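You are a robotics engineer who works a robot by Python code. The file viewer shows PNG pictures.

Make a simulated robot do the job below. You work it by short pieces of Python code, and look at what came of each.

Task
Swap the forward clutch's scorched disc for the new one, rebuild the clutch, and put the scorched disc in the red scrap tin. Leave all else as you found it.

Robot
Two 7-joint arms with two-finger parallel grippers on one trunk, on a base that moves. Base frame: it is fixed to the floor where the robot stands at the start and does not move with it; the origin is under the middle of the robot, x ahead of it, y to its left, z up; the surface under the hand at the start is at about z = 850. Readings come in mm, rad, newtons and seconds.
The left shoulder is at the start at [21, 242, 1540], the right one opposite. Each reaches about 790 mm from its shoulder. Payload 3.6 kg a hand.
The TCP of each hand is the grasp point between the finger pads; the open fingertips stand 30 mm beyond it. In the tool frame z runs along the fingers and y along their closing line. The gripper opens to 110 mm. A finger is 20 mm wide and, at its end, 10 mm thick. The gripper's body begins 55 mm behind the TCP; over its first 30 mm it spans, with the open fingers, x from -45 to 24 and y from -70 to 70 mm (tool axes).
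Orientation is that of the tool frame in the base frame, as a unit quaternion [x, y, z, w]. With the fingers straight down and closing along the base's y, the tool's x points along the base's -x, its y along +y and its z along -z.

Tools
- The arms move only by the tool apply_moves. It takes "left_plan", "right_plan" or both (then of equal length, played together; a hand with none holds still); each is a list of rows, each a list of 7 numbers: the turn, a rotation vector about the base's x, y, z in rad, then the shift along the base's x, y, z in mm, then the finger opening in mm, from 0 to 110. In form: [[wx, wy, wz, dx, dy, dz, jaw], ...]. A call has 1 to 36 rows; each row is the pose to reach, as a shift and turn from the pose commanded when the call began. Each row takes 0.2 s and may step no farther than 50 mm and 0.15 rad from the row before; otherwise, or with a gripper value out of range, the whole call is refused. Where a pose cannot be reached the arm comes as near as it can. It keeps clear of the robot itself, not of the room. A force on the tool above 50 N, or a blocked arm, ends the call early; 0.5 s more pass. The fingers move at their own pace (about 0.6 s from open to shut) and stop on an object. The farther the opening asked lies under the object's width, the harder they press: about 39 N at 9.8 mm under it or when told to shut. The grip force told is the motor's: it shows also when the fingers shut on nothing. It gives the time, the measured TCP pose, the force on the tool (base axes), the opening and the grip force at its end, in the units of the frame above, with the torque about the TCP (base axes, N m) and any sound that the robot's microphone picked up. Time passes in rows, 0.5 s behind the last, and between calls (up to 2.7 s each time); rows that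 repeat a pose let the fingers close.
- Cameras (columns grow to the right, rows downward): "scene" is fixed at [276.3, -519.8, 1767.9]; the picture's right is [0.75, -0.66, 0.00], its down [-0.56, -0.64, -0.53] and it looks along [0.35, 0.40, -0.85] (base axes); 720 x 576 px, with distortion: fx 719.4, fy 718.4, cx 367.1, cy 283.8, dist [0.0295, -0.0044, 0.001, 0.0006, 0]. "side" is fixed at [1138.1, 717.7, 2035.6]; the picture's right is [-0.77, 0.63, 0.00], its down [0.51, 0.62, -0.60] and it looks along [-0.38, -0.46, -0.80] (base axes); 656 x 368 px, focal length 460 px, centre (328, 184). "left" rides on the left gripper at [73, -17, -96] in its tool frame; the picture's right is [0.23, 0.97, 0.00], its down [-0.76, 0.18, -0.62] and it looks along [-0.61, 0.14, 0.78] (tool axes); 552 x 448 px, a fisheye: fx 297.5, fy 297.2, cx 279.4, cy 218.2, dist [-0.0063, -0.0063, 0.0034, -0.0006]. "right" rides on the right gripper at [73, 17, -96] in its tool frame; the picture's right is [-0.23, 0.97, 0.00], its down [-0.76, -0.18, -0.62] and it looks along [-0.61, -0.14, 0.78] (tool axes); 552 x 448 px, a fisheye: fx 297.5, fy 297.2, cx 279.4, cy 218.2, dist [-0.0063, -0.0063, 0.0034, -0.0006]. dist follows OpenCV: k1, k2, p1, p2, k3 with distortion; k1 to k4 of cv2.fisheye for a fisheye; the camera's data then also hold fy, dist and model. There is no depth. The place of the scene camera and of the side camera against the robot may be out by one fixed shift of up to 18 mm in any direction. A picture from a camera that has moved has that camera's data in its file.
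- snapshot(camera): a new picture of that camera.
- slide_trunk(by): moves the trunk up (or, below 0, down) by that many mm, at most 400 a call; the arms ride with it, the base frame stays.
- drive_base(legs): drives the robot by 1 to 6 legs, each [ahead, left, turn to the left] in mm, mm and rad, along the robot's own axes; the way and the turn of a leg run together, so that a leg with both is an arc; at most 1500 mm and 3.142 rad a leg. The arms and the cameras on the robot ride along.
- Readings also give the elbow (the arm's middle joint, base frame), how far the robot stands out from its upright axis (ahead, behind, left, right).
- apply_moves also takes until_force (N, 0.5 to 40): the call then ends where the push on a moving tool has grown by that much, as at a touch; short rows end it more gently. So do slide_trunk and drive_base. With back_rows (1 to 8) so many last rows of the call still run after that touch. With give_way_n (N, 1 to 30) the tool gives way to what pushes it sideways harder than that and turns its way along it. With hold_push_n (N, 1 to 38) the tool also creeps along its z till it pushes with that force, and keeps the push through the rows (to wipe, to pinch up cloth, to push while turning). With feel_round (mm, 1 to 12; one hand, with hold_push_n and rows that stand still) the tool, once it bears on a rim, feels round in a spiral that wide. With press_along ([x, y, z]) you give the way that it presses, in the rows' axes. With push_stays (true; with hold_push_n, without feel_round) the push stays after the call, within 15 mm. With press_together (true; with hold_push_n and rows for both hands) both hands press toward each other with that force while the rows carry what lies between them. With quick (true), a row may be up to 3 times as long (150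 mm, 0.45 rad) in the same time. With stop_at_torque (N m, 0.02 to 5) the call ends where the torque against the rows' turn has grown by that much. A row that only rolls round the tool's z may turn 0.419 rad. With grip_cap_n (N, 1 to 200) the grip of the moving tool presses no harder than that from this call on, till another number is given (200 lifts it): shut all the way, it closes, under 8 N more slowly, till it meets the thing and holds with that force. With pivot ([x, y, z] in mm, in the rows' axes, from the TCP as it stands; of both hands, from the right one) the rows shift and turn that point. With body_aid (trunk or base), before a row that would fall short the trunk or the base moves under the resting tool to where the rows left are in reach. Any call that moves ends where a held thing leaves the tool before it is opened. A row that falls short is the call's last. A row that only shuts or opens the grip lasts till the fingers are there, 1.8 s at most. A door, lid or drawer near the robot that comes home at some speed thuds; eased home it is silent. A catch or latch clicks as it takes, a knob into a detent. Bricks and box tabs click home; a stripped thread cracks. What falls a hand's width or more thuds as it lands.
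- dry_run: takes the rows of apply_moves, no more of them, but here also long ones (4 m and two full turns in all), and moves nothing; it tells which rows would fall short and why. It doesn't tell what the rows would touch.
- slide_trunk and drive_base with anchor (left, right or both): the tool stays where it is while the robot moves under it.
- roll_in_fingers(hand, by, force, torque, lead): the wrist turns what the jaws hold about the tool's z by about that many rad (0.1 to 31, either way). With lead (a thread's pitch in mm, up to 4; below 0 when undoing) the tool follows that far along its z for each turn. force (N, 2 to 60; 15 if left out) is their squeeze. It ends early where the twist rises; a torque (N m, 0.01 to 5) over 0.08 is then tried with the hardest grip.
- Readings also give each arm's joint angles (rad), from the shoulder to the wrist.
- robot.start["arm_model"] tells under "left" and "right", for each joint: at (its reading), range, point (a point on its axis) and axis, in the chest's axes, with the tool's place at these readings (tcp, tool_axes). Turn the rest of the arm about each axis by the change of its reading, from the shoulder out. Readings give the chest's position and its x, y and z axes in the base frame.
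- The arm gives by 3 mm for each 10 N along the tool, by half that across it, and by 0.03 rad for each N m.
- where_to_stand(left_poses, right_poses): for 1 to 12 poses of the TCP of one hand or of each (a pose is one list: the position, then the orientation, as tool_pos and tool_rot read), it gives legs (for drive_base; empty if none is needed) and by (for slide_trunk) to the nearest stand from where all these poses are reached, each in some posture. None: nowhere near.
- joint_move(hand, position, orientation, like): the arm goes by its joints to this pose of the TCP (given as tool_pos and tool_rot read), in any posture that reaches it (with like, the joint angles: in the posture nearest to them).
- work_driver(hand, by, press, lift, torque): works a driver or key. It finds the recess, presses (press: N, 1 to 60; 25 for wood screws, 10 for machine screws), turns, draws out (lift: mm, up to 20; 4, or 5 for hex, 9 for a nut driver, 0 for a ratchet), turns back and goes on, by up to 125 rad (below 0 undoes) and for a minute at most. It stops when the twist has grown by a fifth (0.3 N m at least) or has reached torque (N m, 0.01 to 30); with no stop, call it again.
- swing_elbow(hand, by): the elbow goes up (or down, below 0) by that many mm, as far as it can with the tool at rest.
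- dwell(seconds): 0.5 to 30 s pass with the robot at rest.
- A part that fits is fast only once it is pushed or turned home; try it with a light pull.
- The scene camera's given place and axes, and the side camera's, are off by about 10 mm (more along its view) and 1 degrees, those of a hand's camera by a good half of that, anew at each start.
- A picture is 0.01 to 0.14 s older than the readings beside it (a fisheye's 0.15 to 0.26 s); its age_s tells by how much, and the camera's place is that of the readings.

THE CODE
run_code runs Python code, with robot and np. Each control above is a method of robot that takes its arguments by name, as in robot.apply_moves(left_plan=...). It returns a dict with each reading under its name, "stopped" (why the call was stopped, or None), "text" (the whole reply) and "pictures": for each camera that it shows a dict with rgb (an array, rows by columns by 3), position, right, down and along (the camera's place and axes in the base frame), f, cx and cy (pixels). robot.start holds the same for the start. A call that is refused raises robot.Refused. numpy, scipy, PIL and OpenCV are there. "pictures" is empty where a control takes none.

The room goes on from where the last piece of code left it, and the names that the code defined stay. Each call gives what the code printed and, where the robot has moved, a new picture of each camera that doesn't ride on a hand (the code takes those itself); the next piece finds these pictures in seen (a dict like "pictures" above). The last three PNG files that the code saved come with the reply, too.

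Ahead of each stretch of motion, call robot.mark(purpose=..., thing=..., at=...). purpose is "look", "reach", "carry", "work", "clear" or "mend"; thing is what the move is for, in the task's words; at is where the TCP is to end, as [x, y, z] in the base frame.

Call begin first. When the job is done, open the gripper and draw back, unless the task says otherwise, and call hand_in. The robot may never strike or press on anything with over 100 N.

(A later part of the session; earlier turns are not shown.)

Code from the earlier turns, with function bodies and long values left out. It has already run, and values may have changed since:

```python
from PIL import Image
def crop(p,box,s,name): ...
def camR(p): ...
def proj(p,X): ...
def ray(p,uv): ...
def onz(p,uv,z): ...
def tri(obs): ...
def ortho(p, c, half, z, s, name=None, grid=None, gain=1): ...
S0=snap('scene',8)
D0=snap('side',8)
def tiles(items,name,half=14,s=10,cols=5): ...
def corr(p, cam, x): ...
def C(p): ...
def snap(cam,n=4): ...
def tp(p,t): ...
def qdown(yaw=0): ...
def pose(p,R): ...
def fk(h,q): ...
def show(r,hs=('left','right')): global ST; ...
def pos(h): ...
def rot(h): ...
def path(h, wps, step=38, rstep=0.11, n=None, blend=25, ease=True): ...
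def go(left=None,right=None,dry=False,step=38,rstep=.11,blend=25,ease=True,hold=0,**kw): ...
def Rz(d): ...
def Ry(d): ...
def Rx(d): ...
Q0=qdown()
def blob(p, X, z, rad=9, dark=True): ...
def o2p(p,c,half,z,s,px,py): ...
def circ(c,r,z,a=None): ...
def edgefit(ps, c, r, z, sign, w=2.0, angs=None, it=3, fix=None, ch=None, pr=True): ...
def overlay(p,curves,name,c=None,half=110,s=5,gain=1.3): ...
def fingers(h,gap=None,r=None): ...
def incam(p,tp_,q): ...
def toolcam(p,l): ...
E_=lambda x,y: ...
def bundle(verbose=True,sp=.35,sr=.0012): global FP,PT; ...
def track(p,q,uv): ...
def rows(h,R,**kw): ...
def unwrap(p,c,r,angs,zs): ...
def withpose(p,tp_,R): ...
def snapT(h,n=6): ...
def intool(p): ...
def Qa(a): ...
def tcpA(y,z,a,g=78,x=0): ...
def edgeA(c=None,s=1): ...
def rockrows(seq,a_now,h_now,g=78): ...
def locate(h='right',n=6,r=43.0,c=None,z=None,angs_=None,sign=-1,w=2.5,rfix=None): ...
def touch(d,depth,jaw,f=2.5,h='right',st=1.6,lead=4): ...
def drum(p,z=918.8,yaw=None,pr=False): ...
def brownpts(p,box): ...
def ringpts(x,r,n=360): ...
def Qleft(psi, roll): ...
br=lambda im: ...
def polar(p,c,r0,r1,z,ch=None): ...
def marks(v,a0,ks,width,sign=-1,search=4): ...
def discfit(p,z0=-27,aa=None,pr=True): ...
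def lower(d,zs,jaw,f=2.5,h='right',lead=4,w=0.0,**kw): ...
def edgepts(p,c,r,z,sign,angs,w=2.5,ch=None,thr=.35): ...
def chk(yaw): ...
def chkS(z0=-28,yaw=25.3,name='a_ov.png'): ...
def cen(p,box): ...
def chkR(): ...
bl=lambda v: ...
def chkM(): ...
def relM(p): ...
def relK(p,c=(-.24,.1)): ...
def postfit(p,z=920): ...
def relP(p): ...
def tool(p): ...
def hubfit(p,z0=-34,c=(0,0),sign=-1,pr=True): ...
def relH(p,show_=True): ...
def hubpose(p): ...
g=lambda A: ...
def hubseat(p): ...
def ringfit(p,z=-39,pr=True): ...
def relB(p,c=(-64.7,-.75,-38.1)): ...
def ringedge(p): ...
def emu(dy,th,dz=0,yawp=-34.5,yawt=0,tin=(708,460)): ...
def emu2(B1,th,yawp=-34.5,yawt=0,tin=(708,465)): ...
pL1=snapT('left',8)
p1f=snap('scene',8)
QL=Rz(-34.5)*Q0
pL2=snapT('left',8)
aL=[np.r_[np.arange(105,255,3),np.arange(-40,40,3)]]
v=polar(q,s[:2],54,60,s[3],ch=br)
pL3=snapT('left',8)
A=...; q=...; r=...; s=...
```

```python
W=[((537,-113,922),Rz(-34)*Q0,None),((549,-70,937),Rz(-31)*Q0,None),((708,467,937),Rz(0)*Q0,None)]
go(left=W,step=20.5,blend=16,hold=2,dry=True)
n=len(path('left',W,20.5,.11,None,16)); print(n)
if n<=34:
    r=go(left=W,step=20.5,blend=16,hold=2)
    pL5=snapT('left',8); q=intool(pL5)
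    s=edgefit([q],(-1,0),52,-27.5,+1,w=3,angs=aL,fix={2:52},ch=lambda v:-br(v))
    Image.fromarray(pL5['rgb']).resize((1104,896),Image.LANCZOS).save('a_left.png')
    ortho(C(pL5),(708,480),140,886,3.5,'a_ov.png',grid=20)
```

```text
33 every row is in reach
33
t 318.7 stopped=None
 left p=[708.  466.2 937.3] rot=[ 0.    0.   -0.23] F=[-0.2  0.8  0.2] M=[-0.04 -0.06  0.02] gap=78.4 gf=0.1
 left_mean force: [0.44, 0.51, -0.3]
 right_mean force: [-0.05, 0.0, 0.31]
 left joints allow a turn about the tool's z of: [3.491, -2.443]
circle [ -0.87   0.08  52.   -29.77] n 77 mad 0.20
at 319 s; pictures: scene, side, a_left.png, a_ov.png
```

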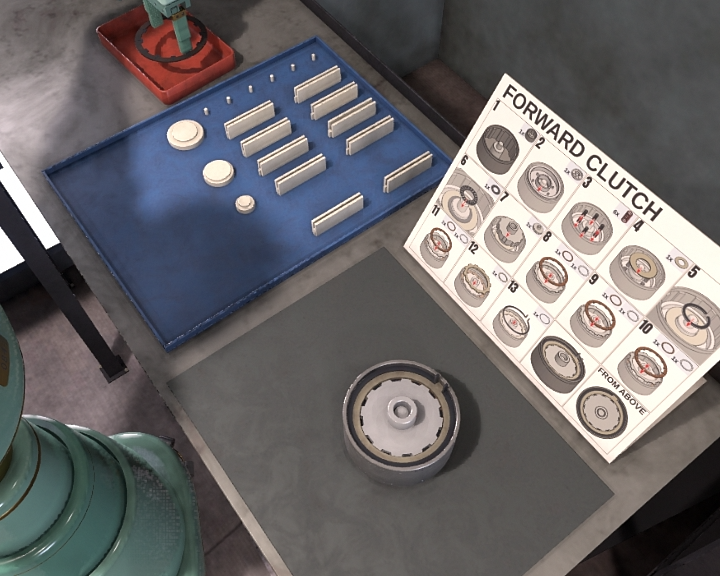

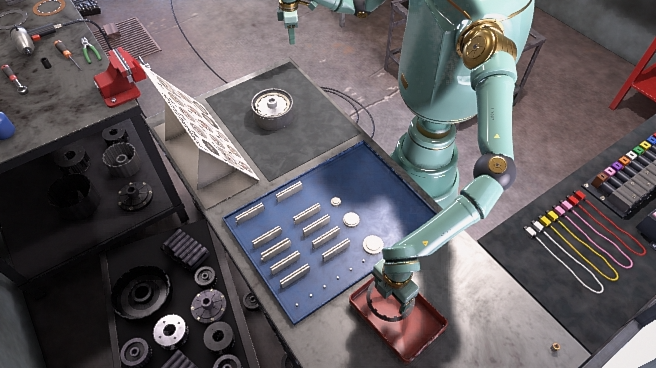

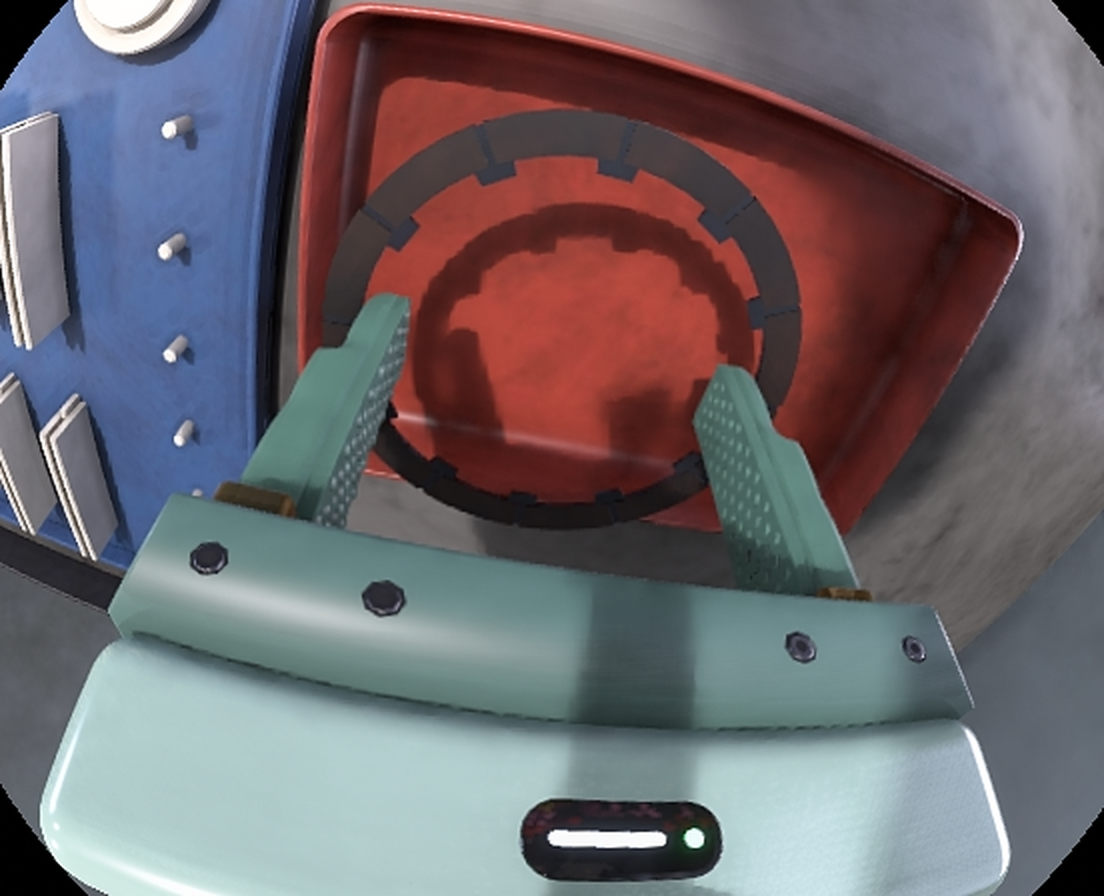

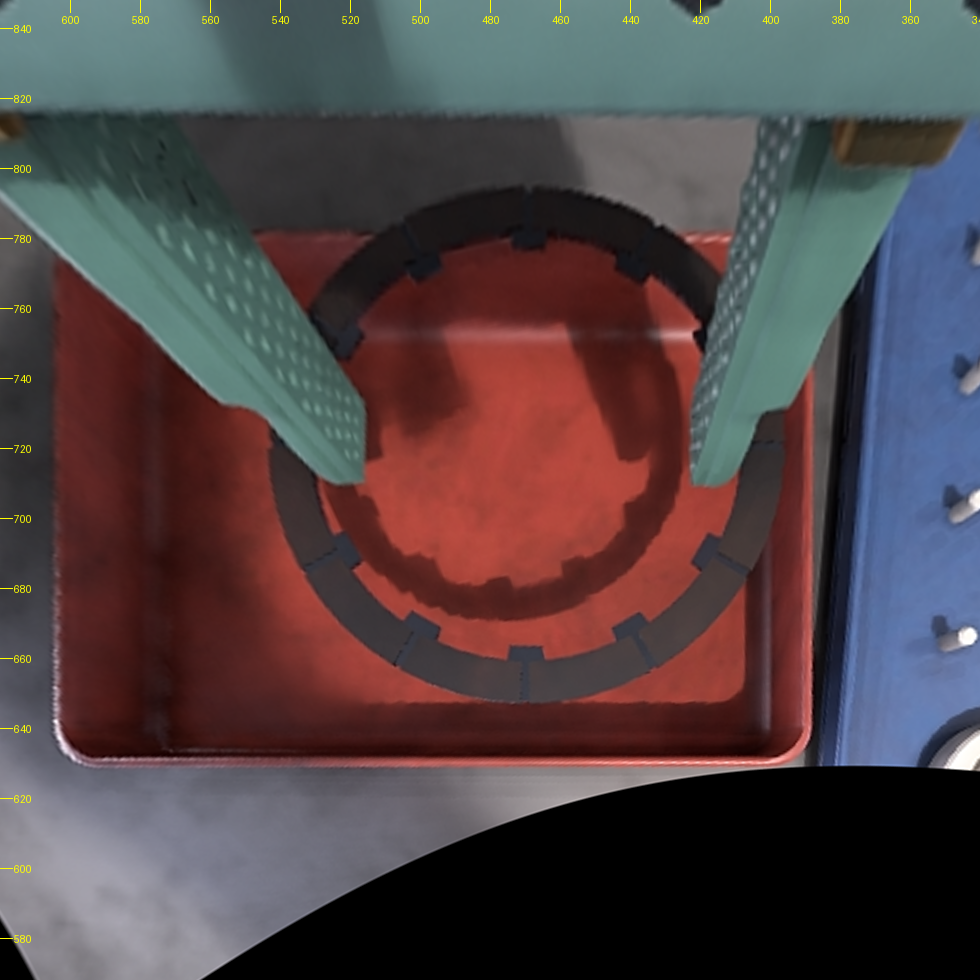

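```python
r=lower((-1,6),[3,8,16,24,32,40,45,48,50,52,54,56,58,60],82.5,f=3,h='left',lead=16)
pL6=snapT('left',8)
Image.fromarray(pL6['rgb']).resize((1104,896),Image.LANCZOS).save('a_left.png')
```

```text
t 322.4 stopped=stopped in row 13 (left hand): the force on the tool changed by as much as was asked; the commanded pose now lies on the row's line, as far along as the tool got
 left p=[707.7 471.7 883.8] rot=[ 0.11  0.   -0.23] F=[-0.4  0.3  2.1] M=[-0.02  0.01  0.02] gap=78.4 gf=0.0
 left joints allow a turn about the tool's z of: [3.316, -2.618]
 stopped in row 13 (left hand): the force on the tool changed by as much as was asked; the commanded pose now lies on the row's line, as far along as the tool got
at 322 s; pictures: scene, side, a_left.png
```

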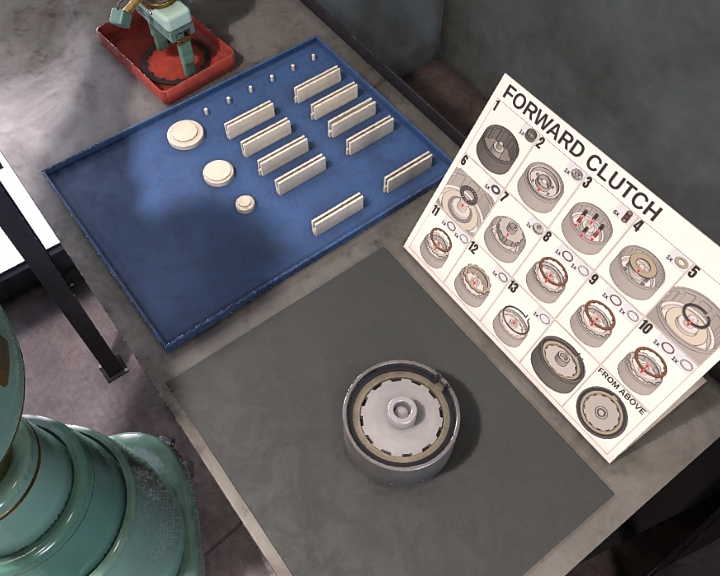

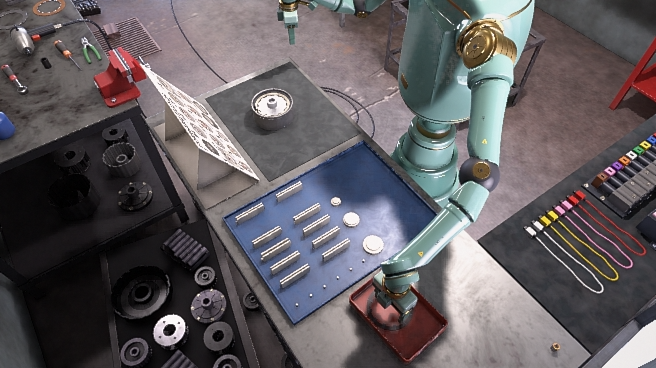

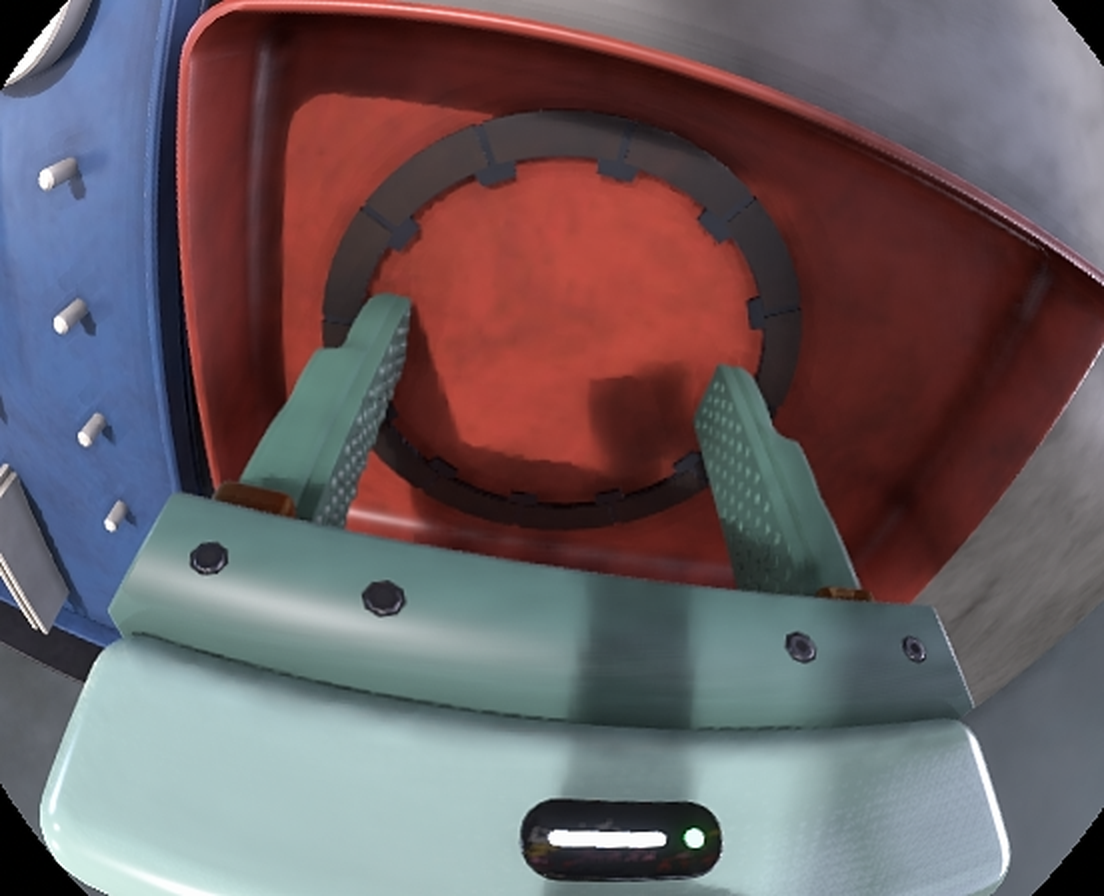

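```python
robot.mark(purpose='clear',thing='scorched disc',at=[560,400,1020])
r=rows('left',[[0,0,0,0,0,0,68],[0,0,0,0,0,5,68]])
p0=pos('left')
r=go(left=[((p0[0],p0[1],965),None,70),((560,400,1020),Rz(-10)*Q0,90)],blend=20)
p1g=snap('scene',8); p3g=snap('side',8)
Image.fromarray(np.hstack([S0['rgb'],p1g['rgb']])).save('a_ov.png')
Image.fromarray(np.vstack([D0['rgb'],p3g['rgb']])).resize((1312,1472),Image.LANCZOS).save('a_ov2.png')
crop(p1g,(80,0,260,120),6,'a_tin.png')
```

```text
t 323.4 stopped=None
 left p=[707.2 472.8 889.2] rot=[ 0.11  0.   -0.23] F=[ 0.   0.1 -1. ] M=[ 0.01  0.02 -0.03] gap=68.5 gf=0.2
 left joints allow a turn about the tool's z of: [3.316, -2.618]
t 325.9 stopped=None
 left p=[ 558.   400.7 1020.1] rot=[-0.11  0.   -9.87] F=[ 0.2  0.7 -0.3] M=[ 0.01 -0.03 -0.03] gap=89.9 gf=0.1
 left joints allow a turn about the tool's z of: [3.84, -3.142]
at 326 s; pictures: scene, side, a_ov.png, a_ov2.png, a_tin.png
```

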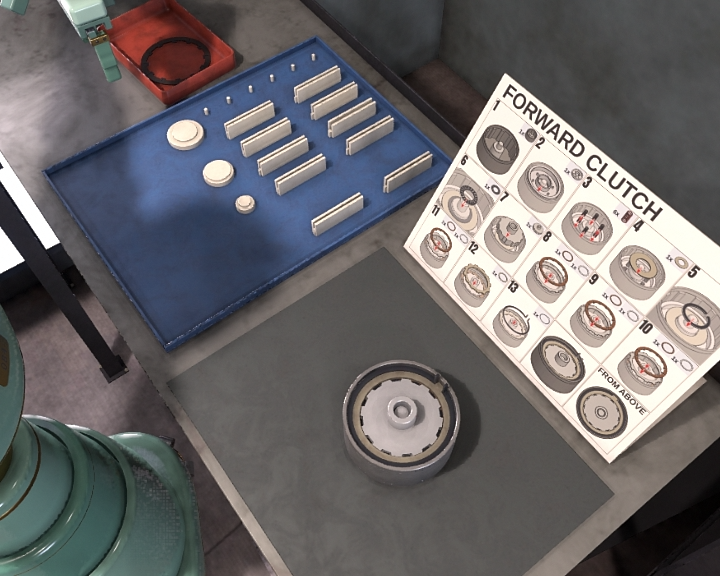

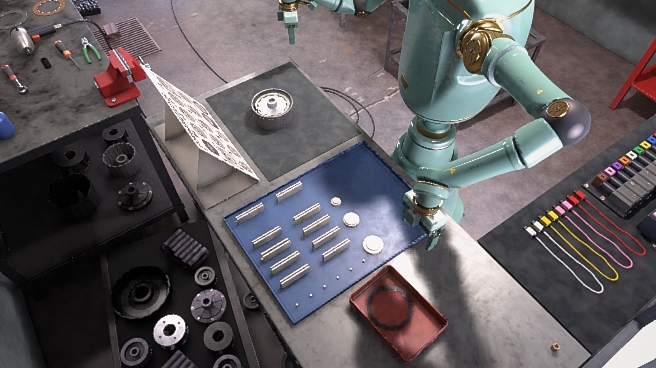

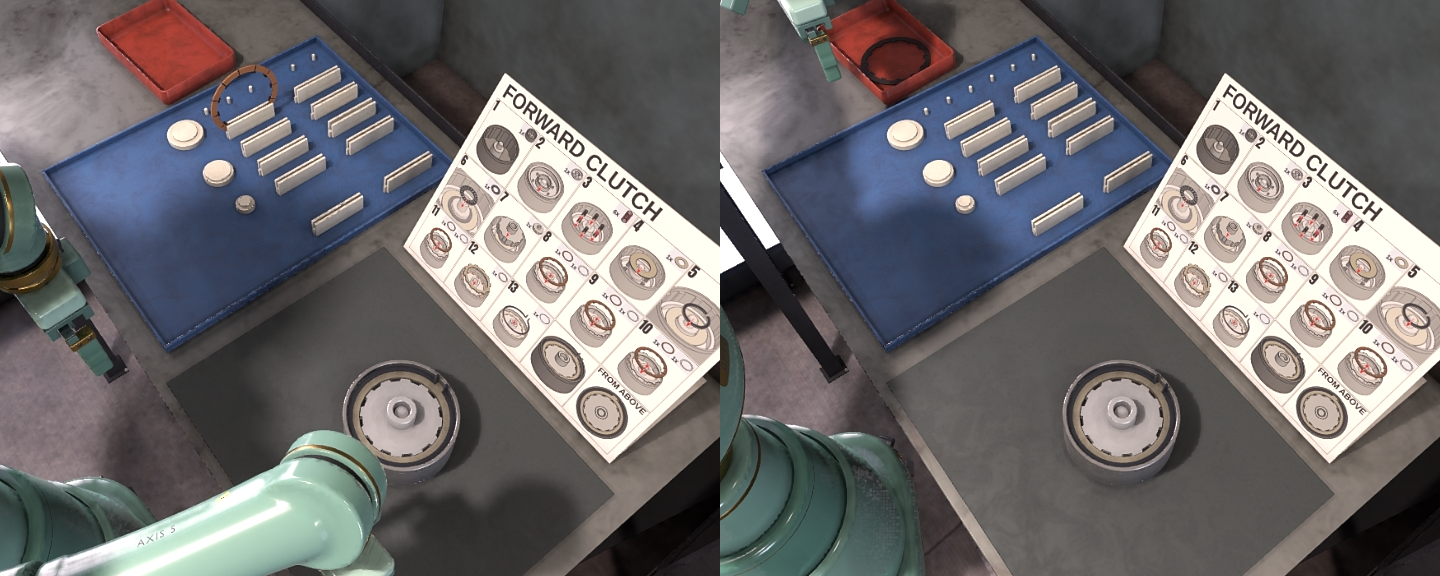

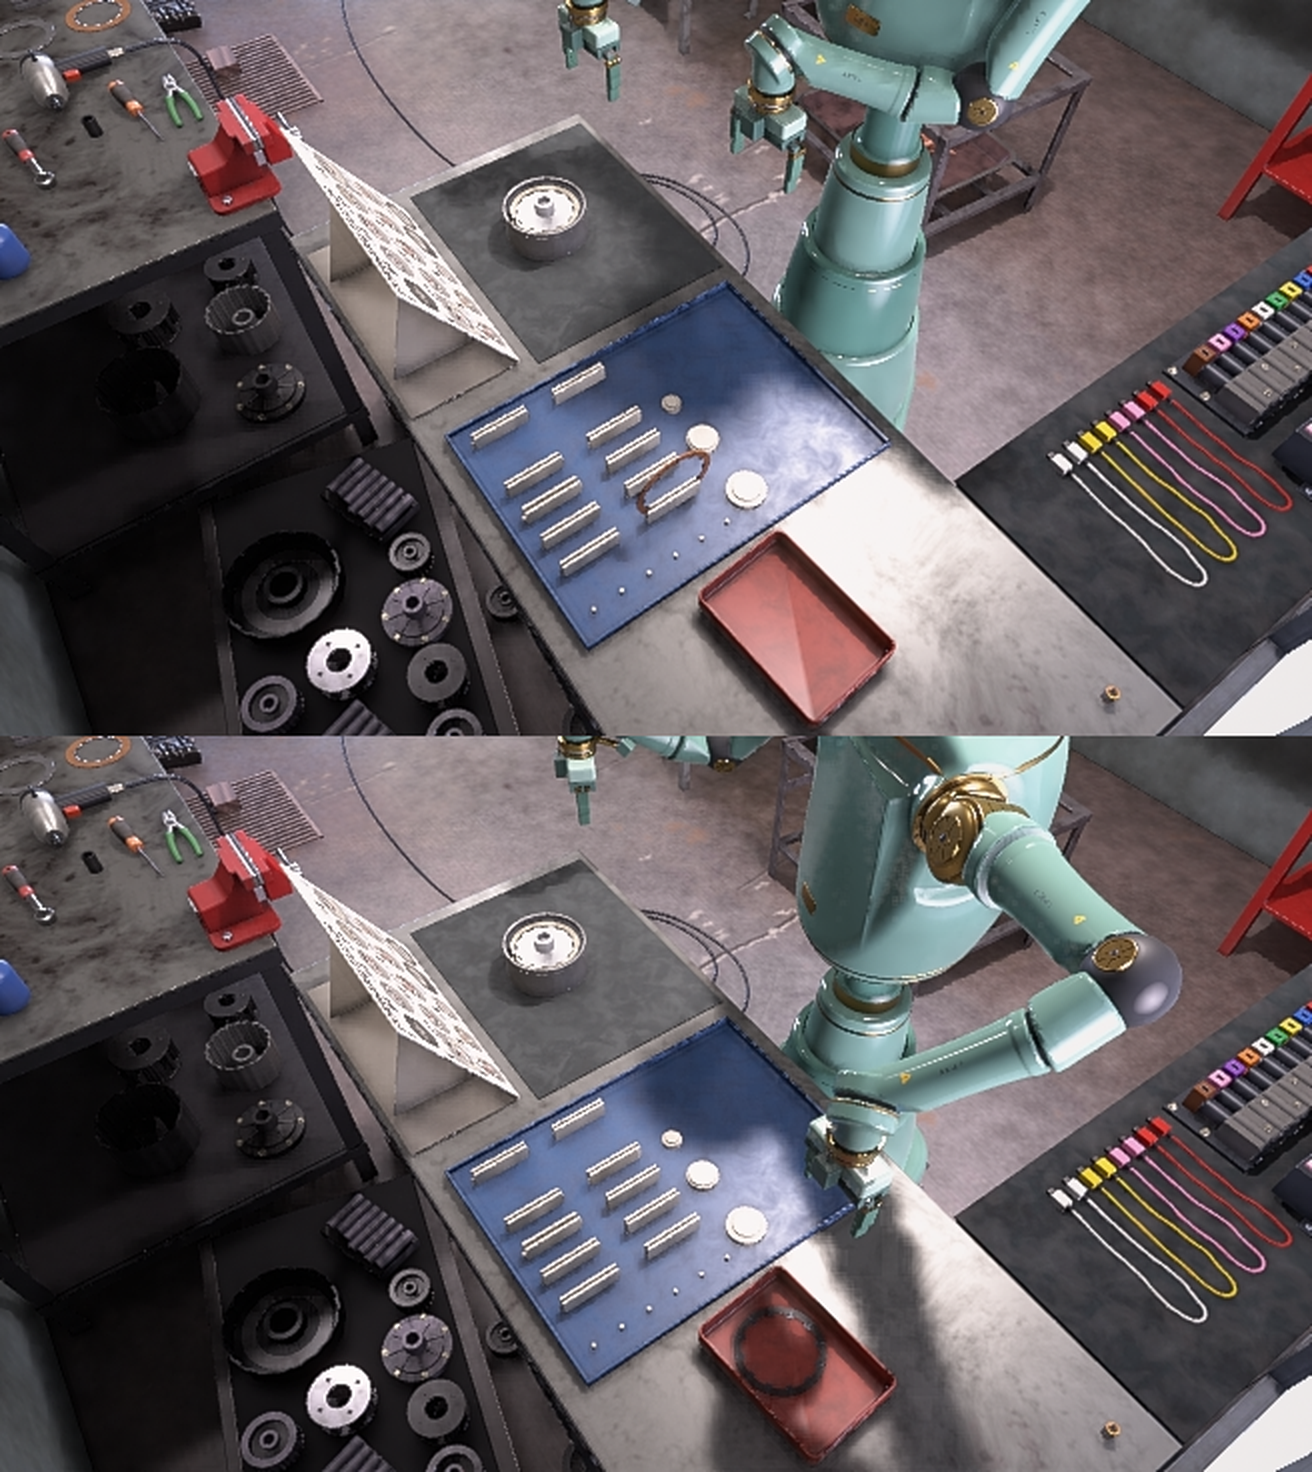

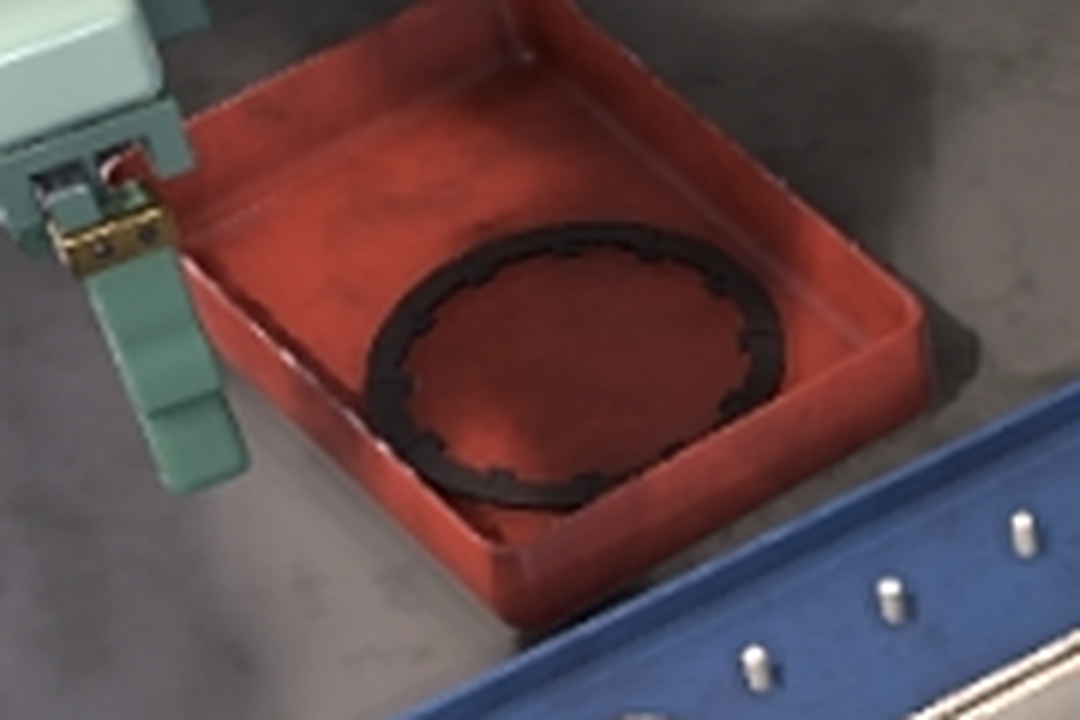

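Request:
hand_in()

```text
Handed in.
```

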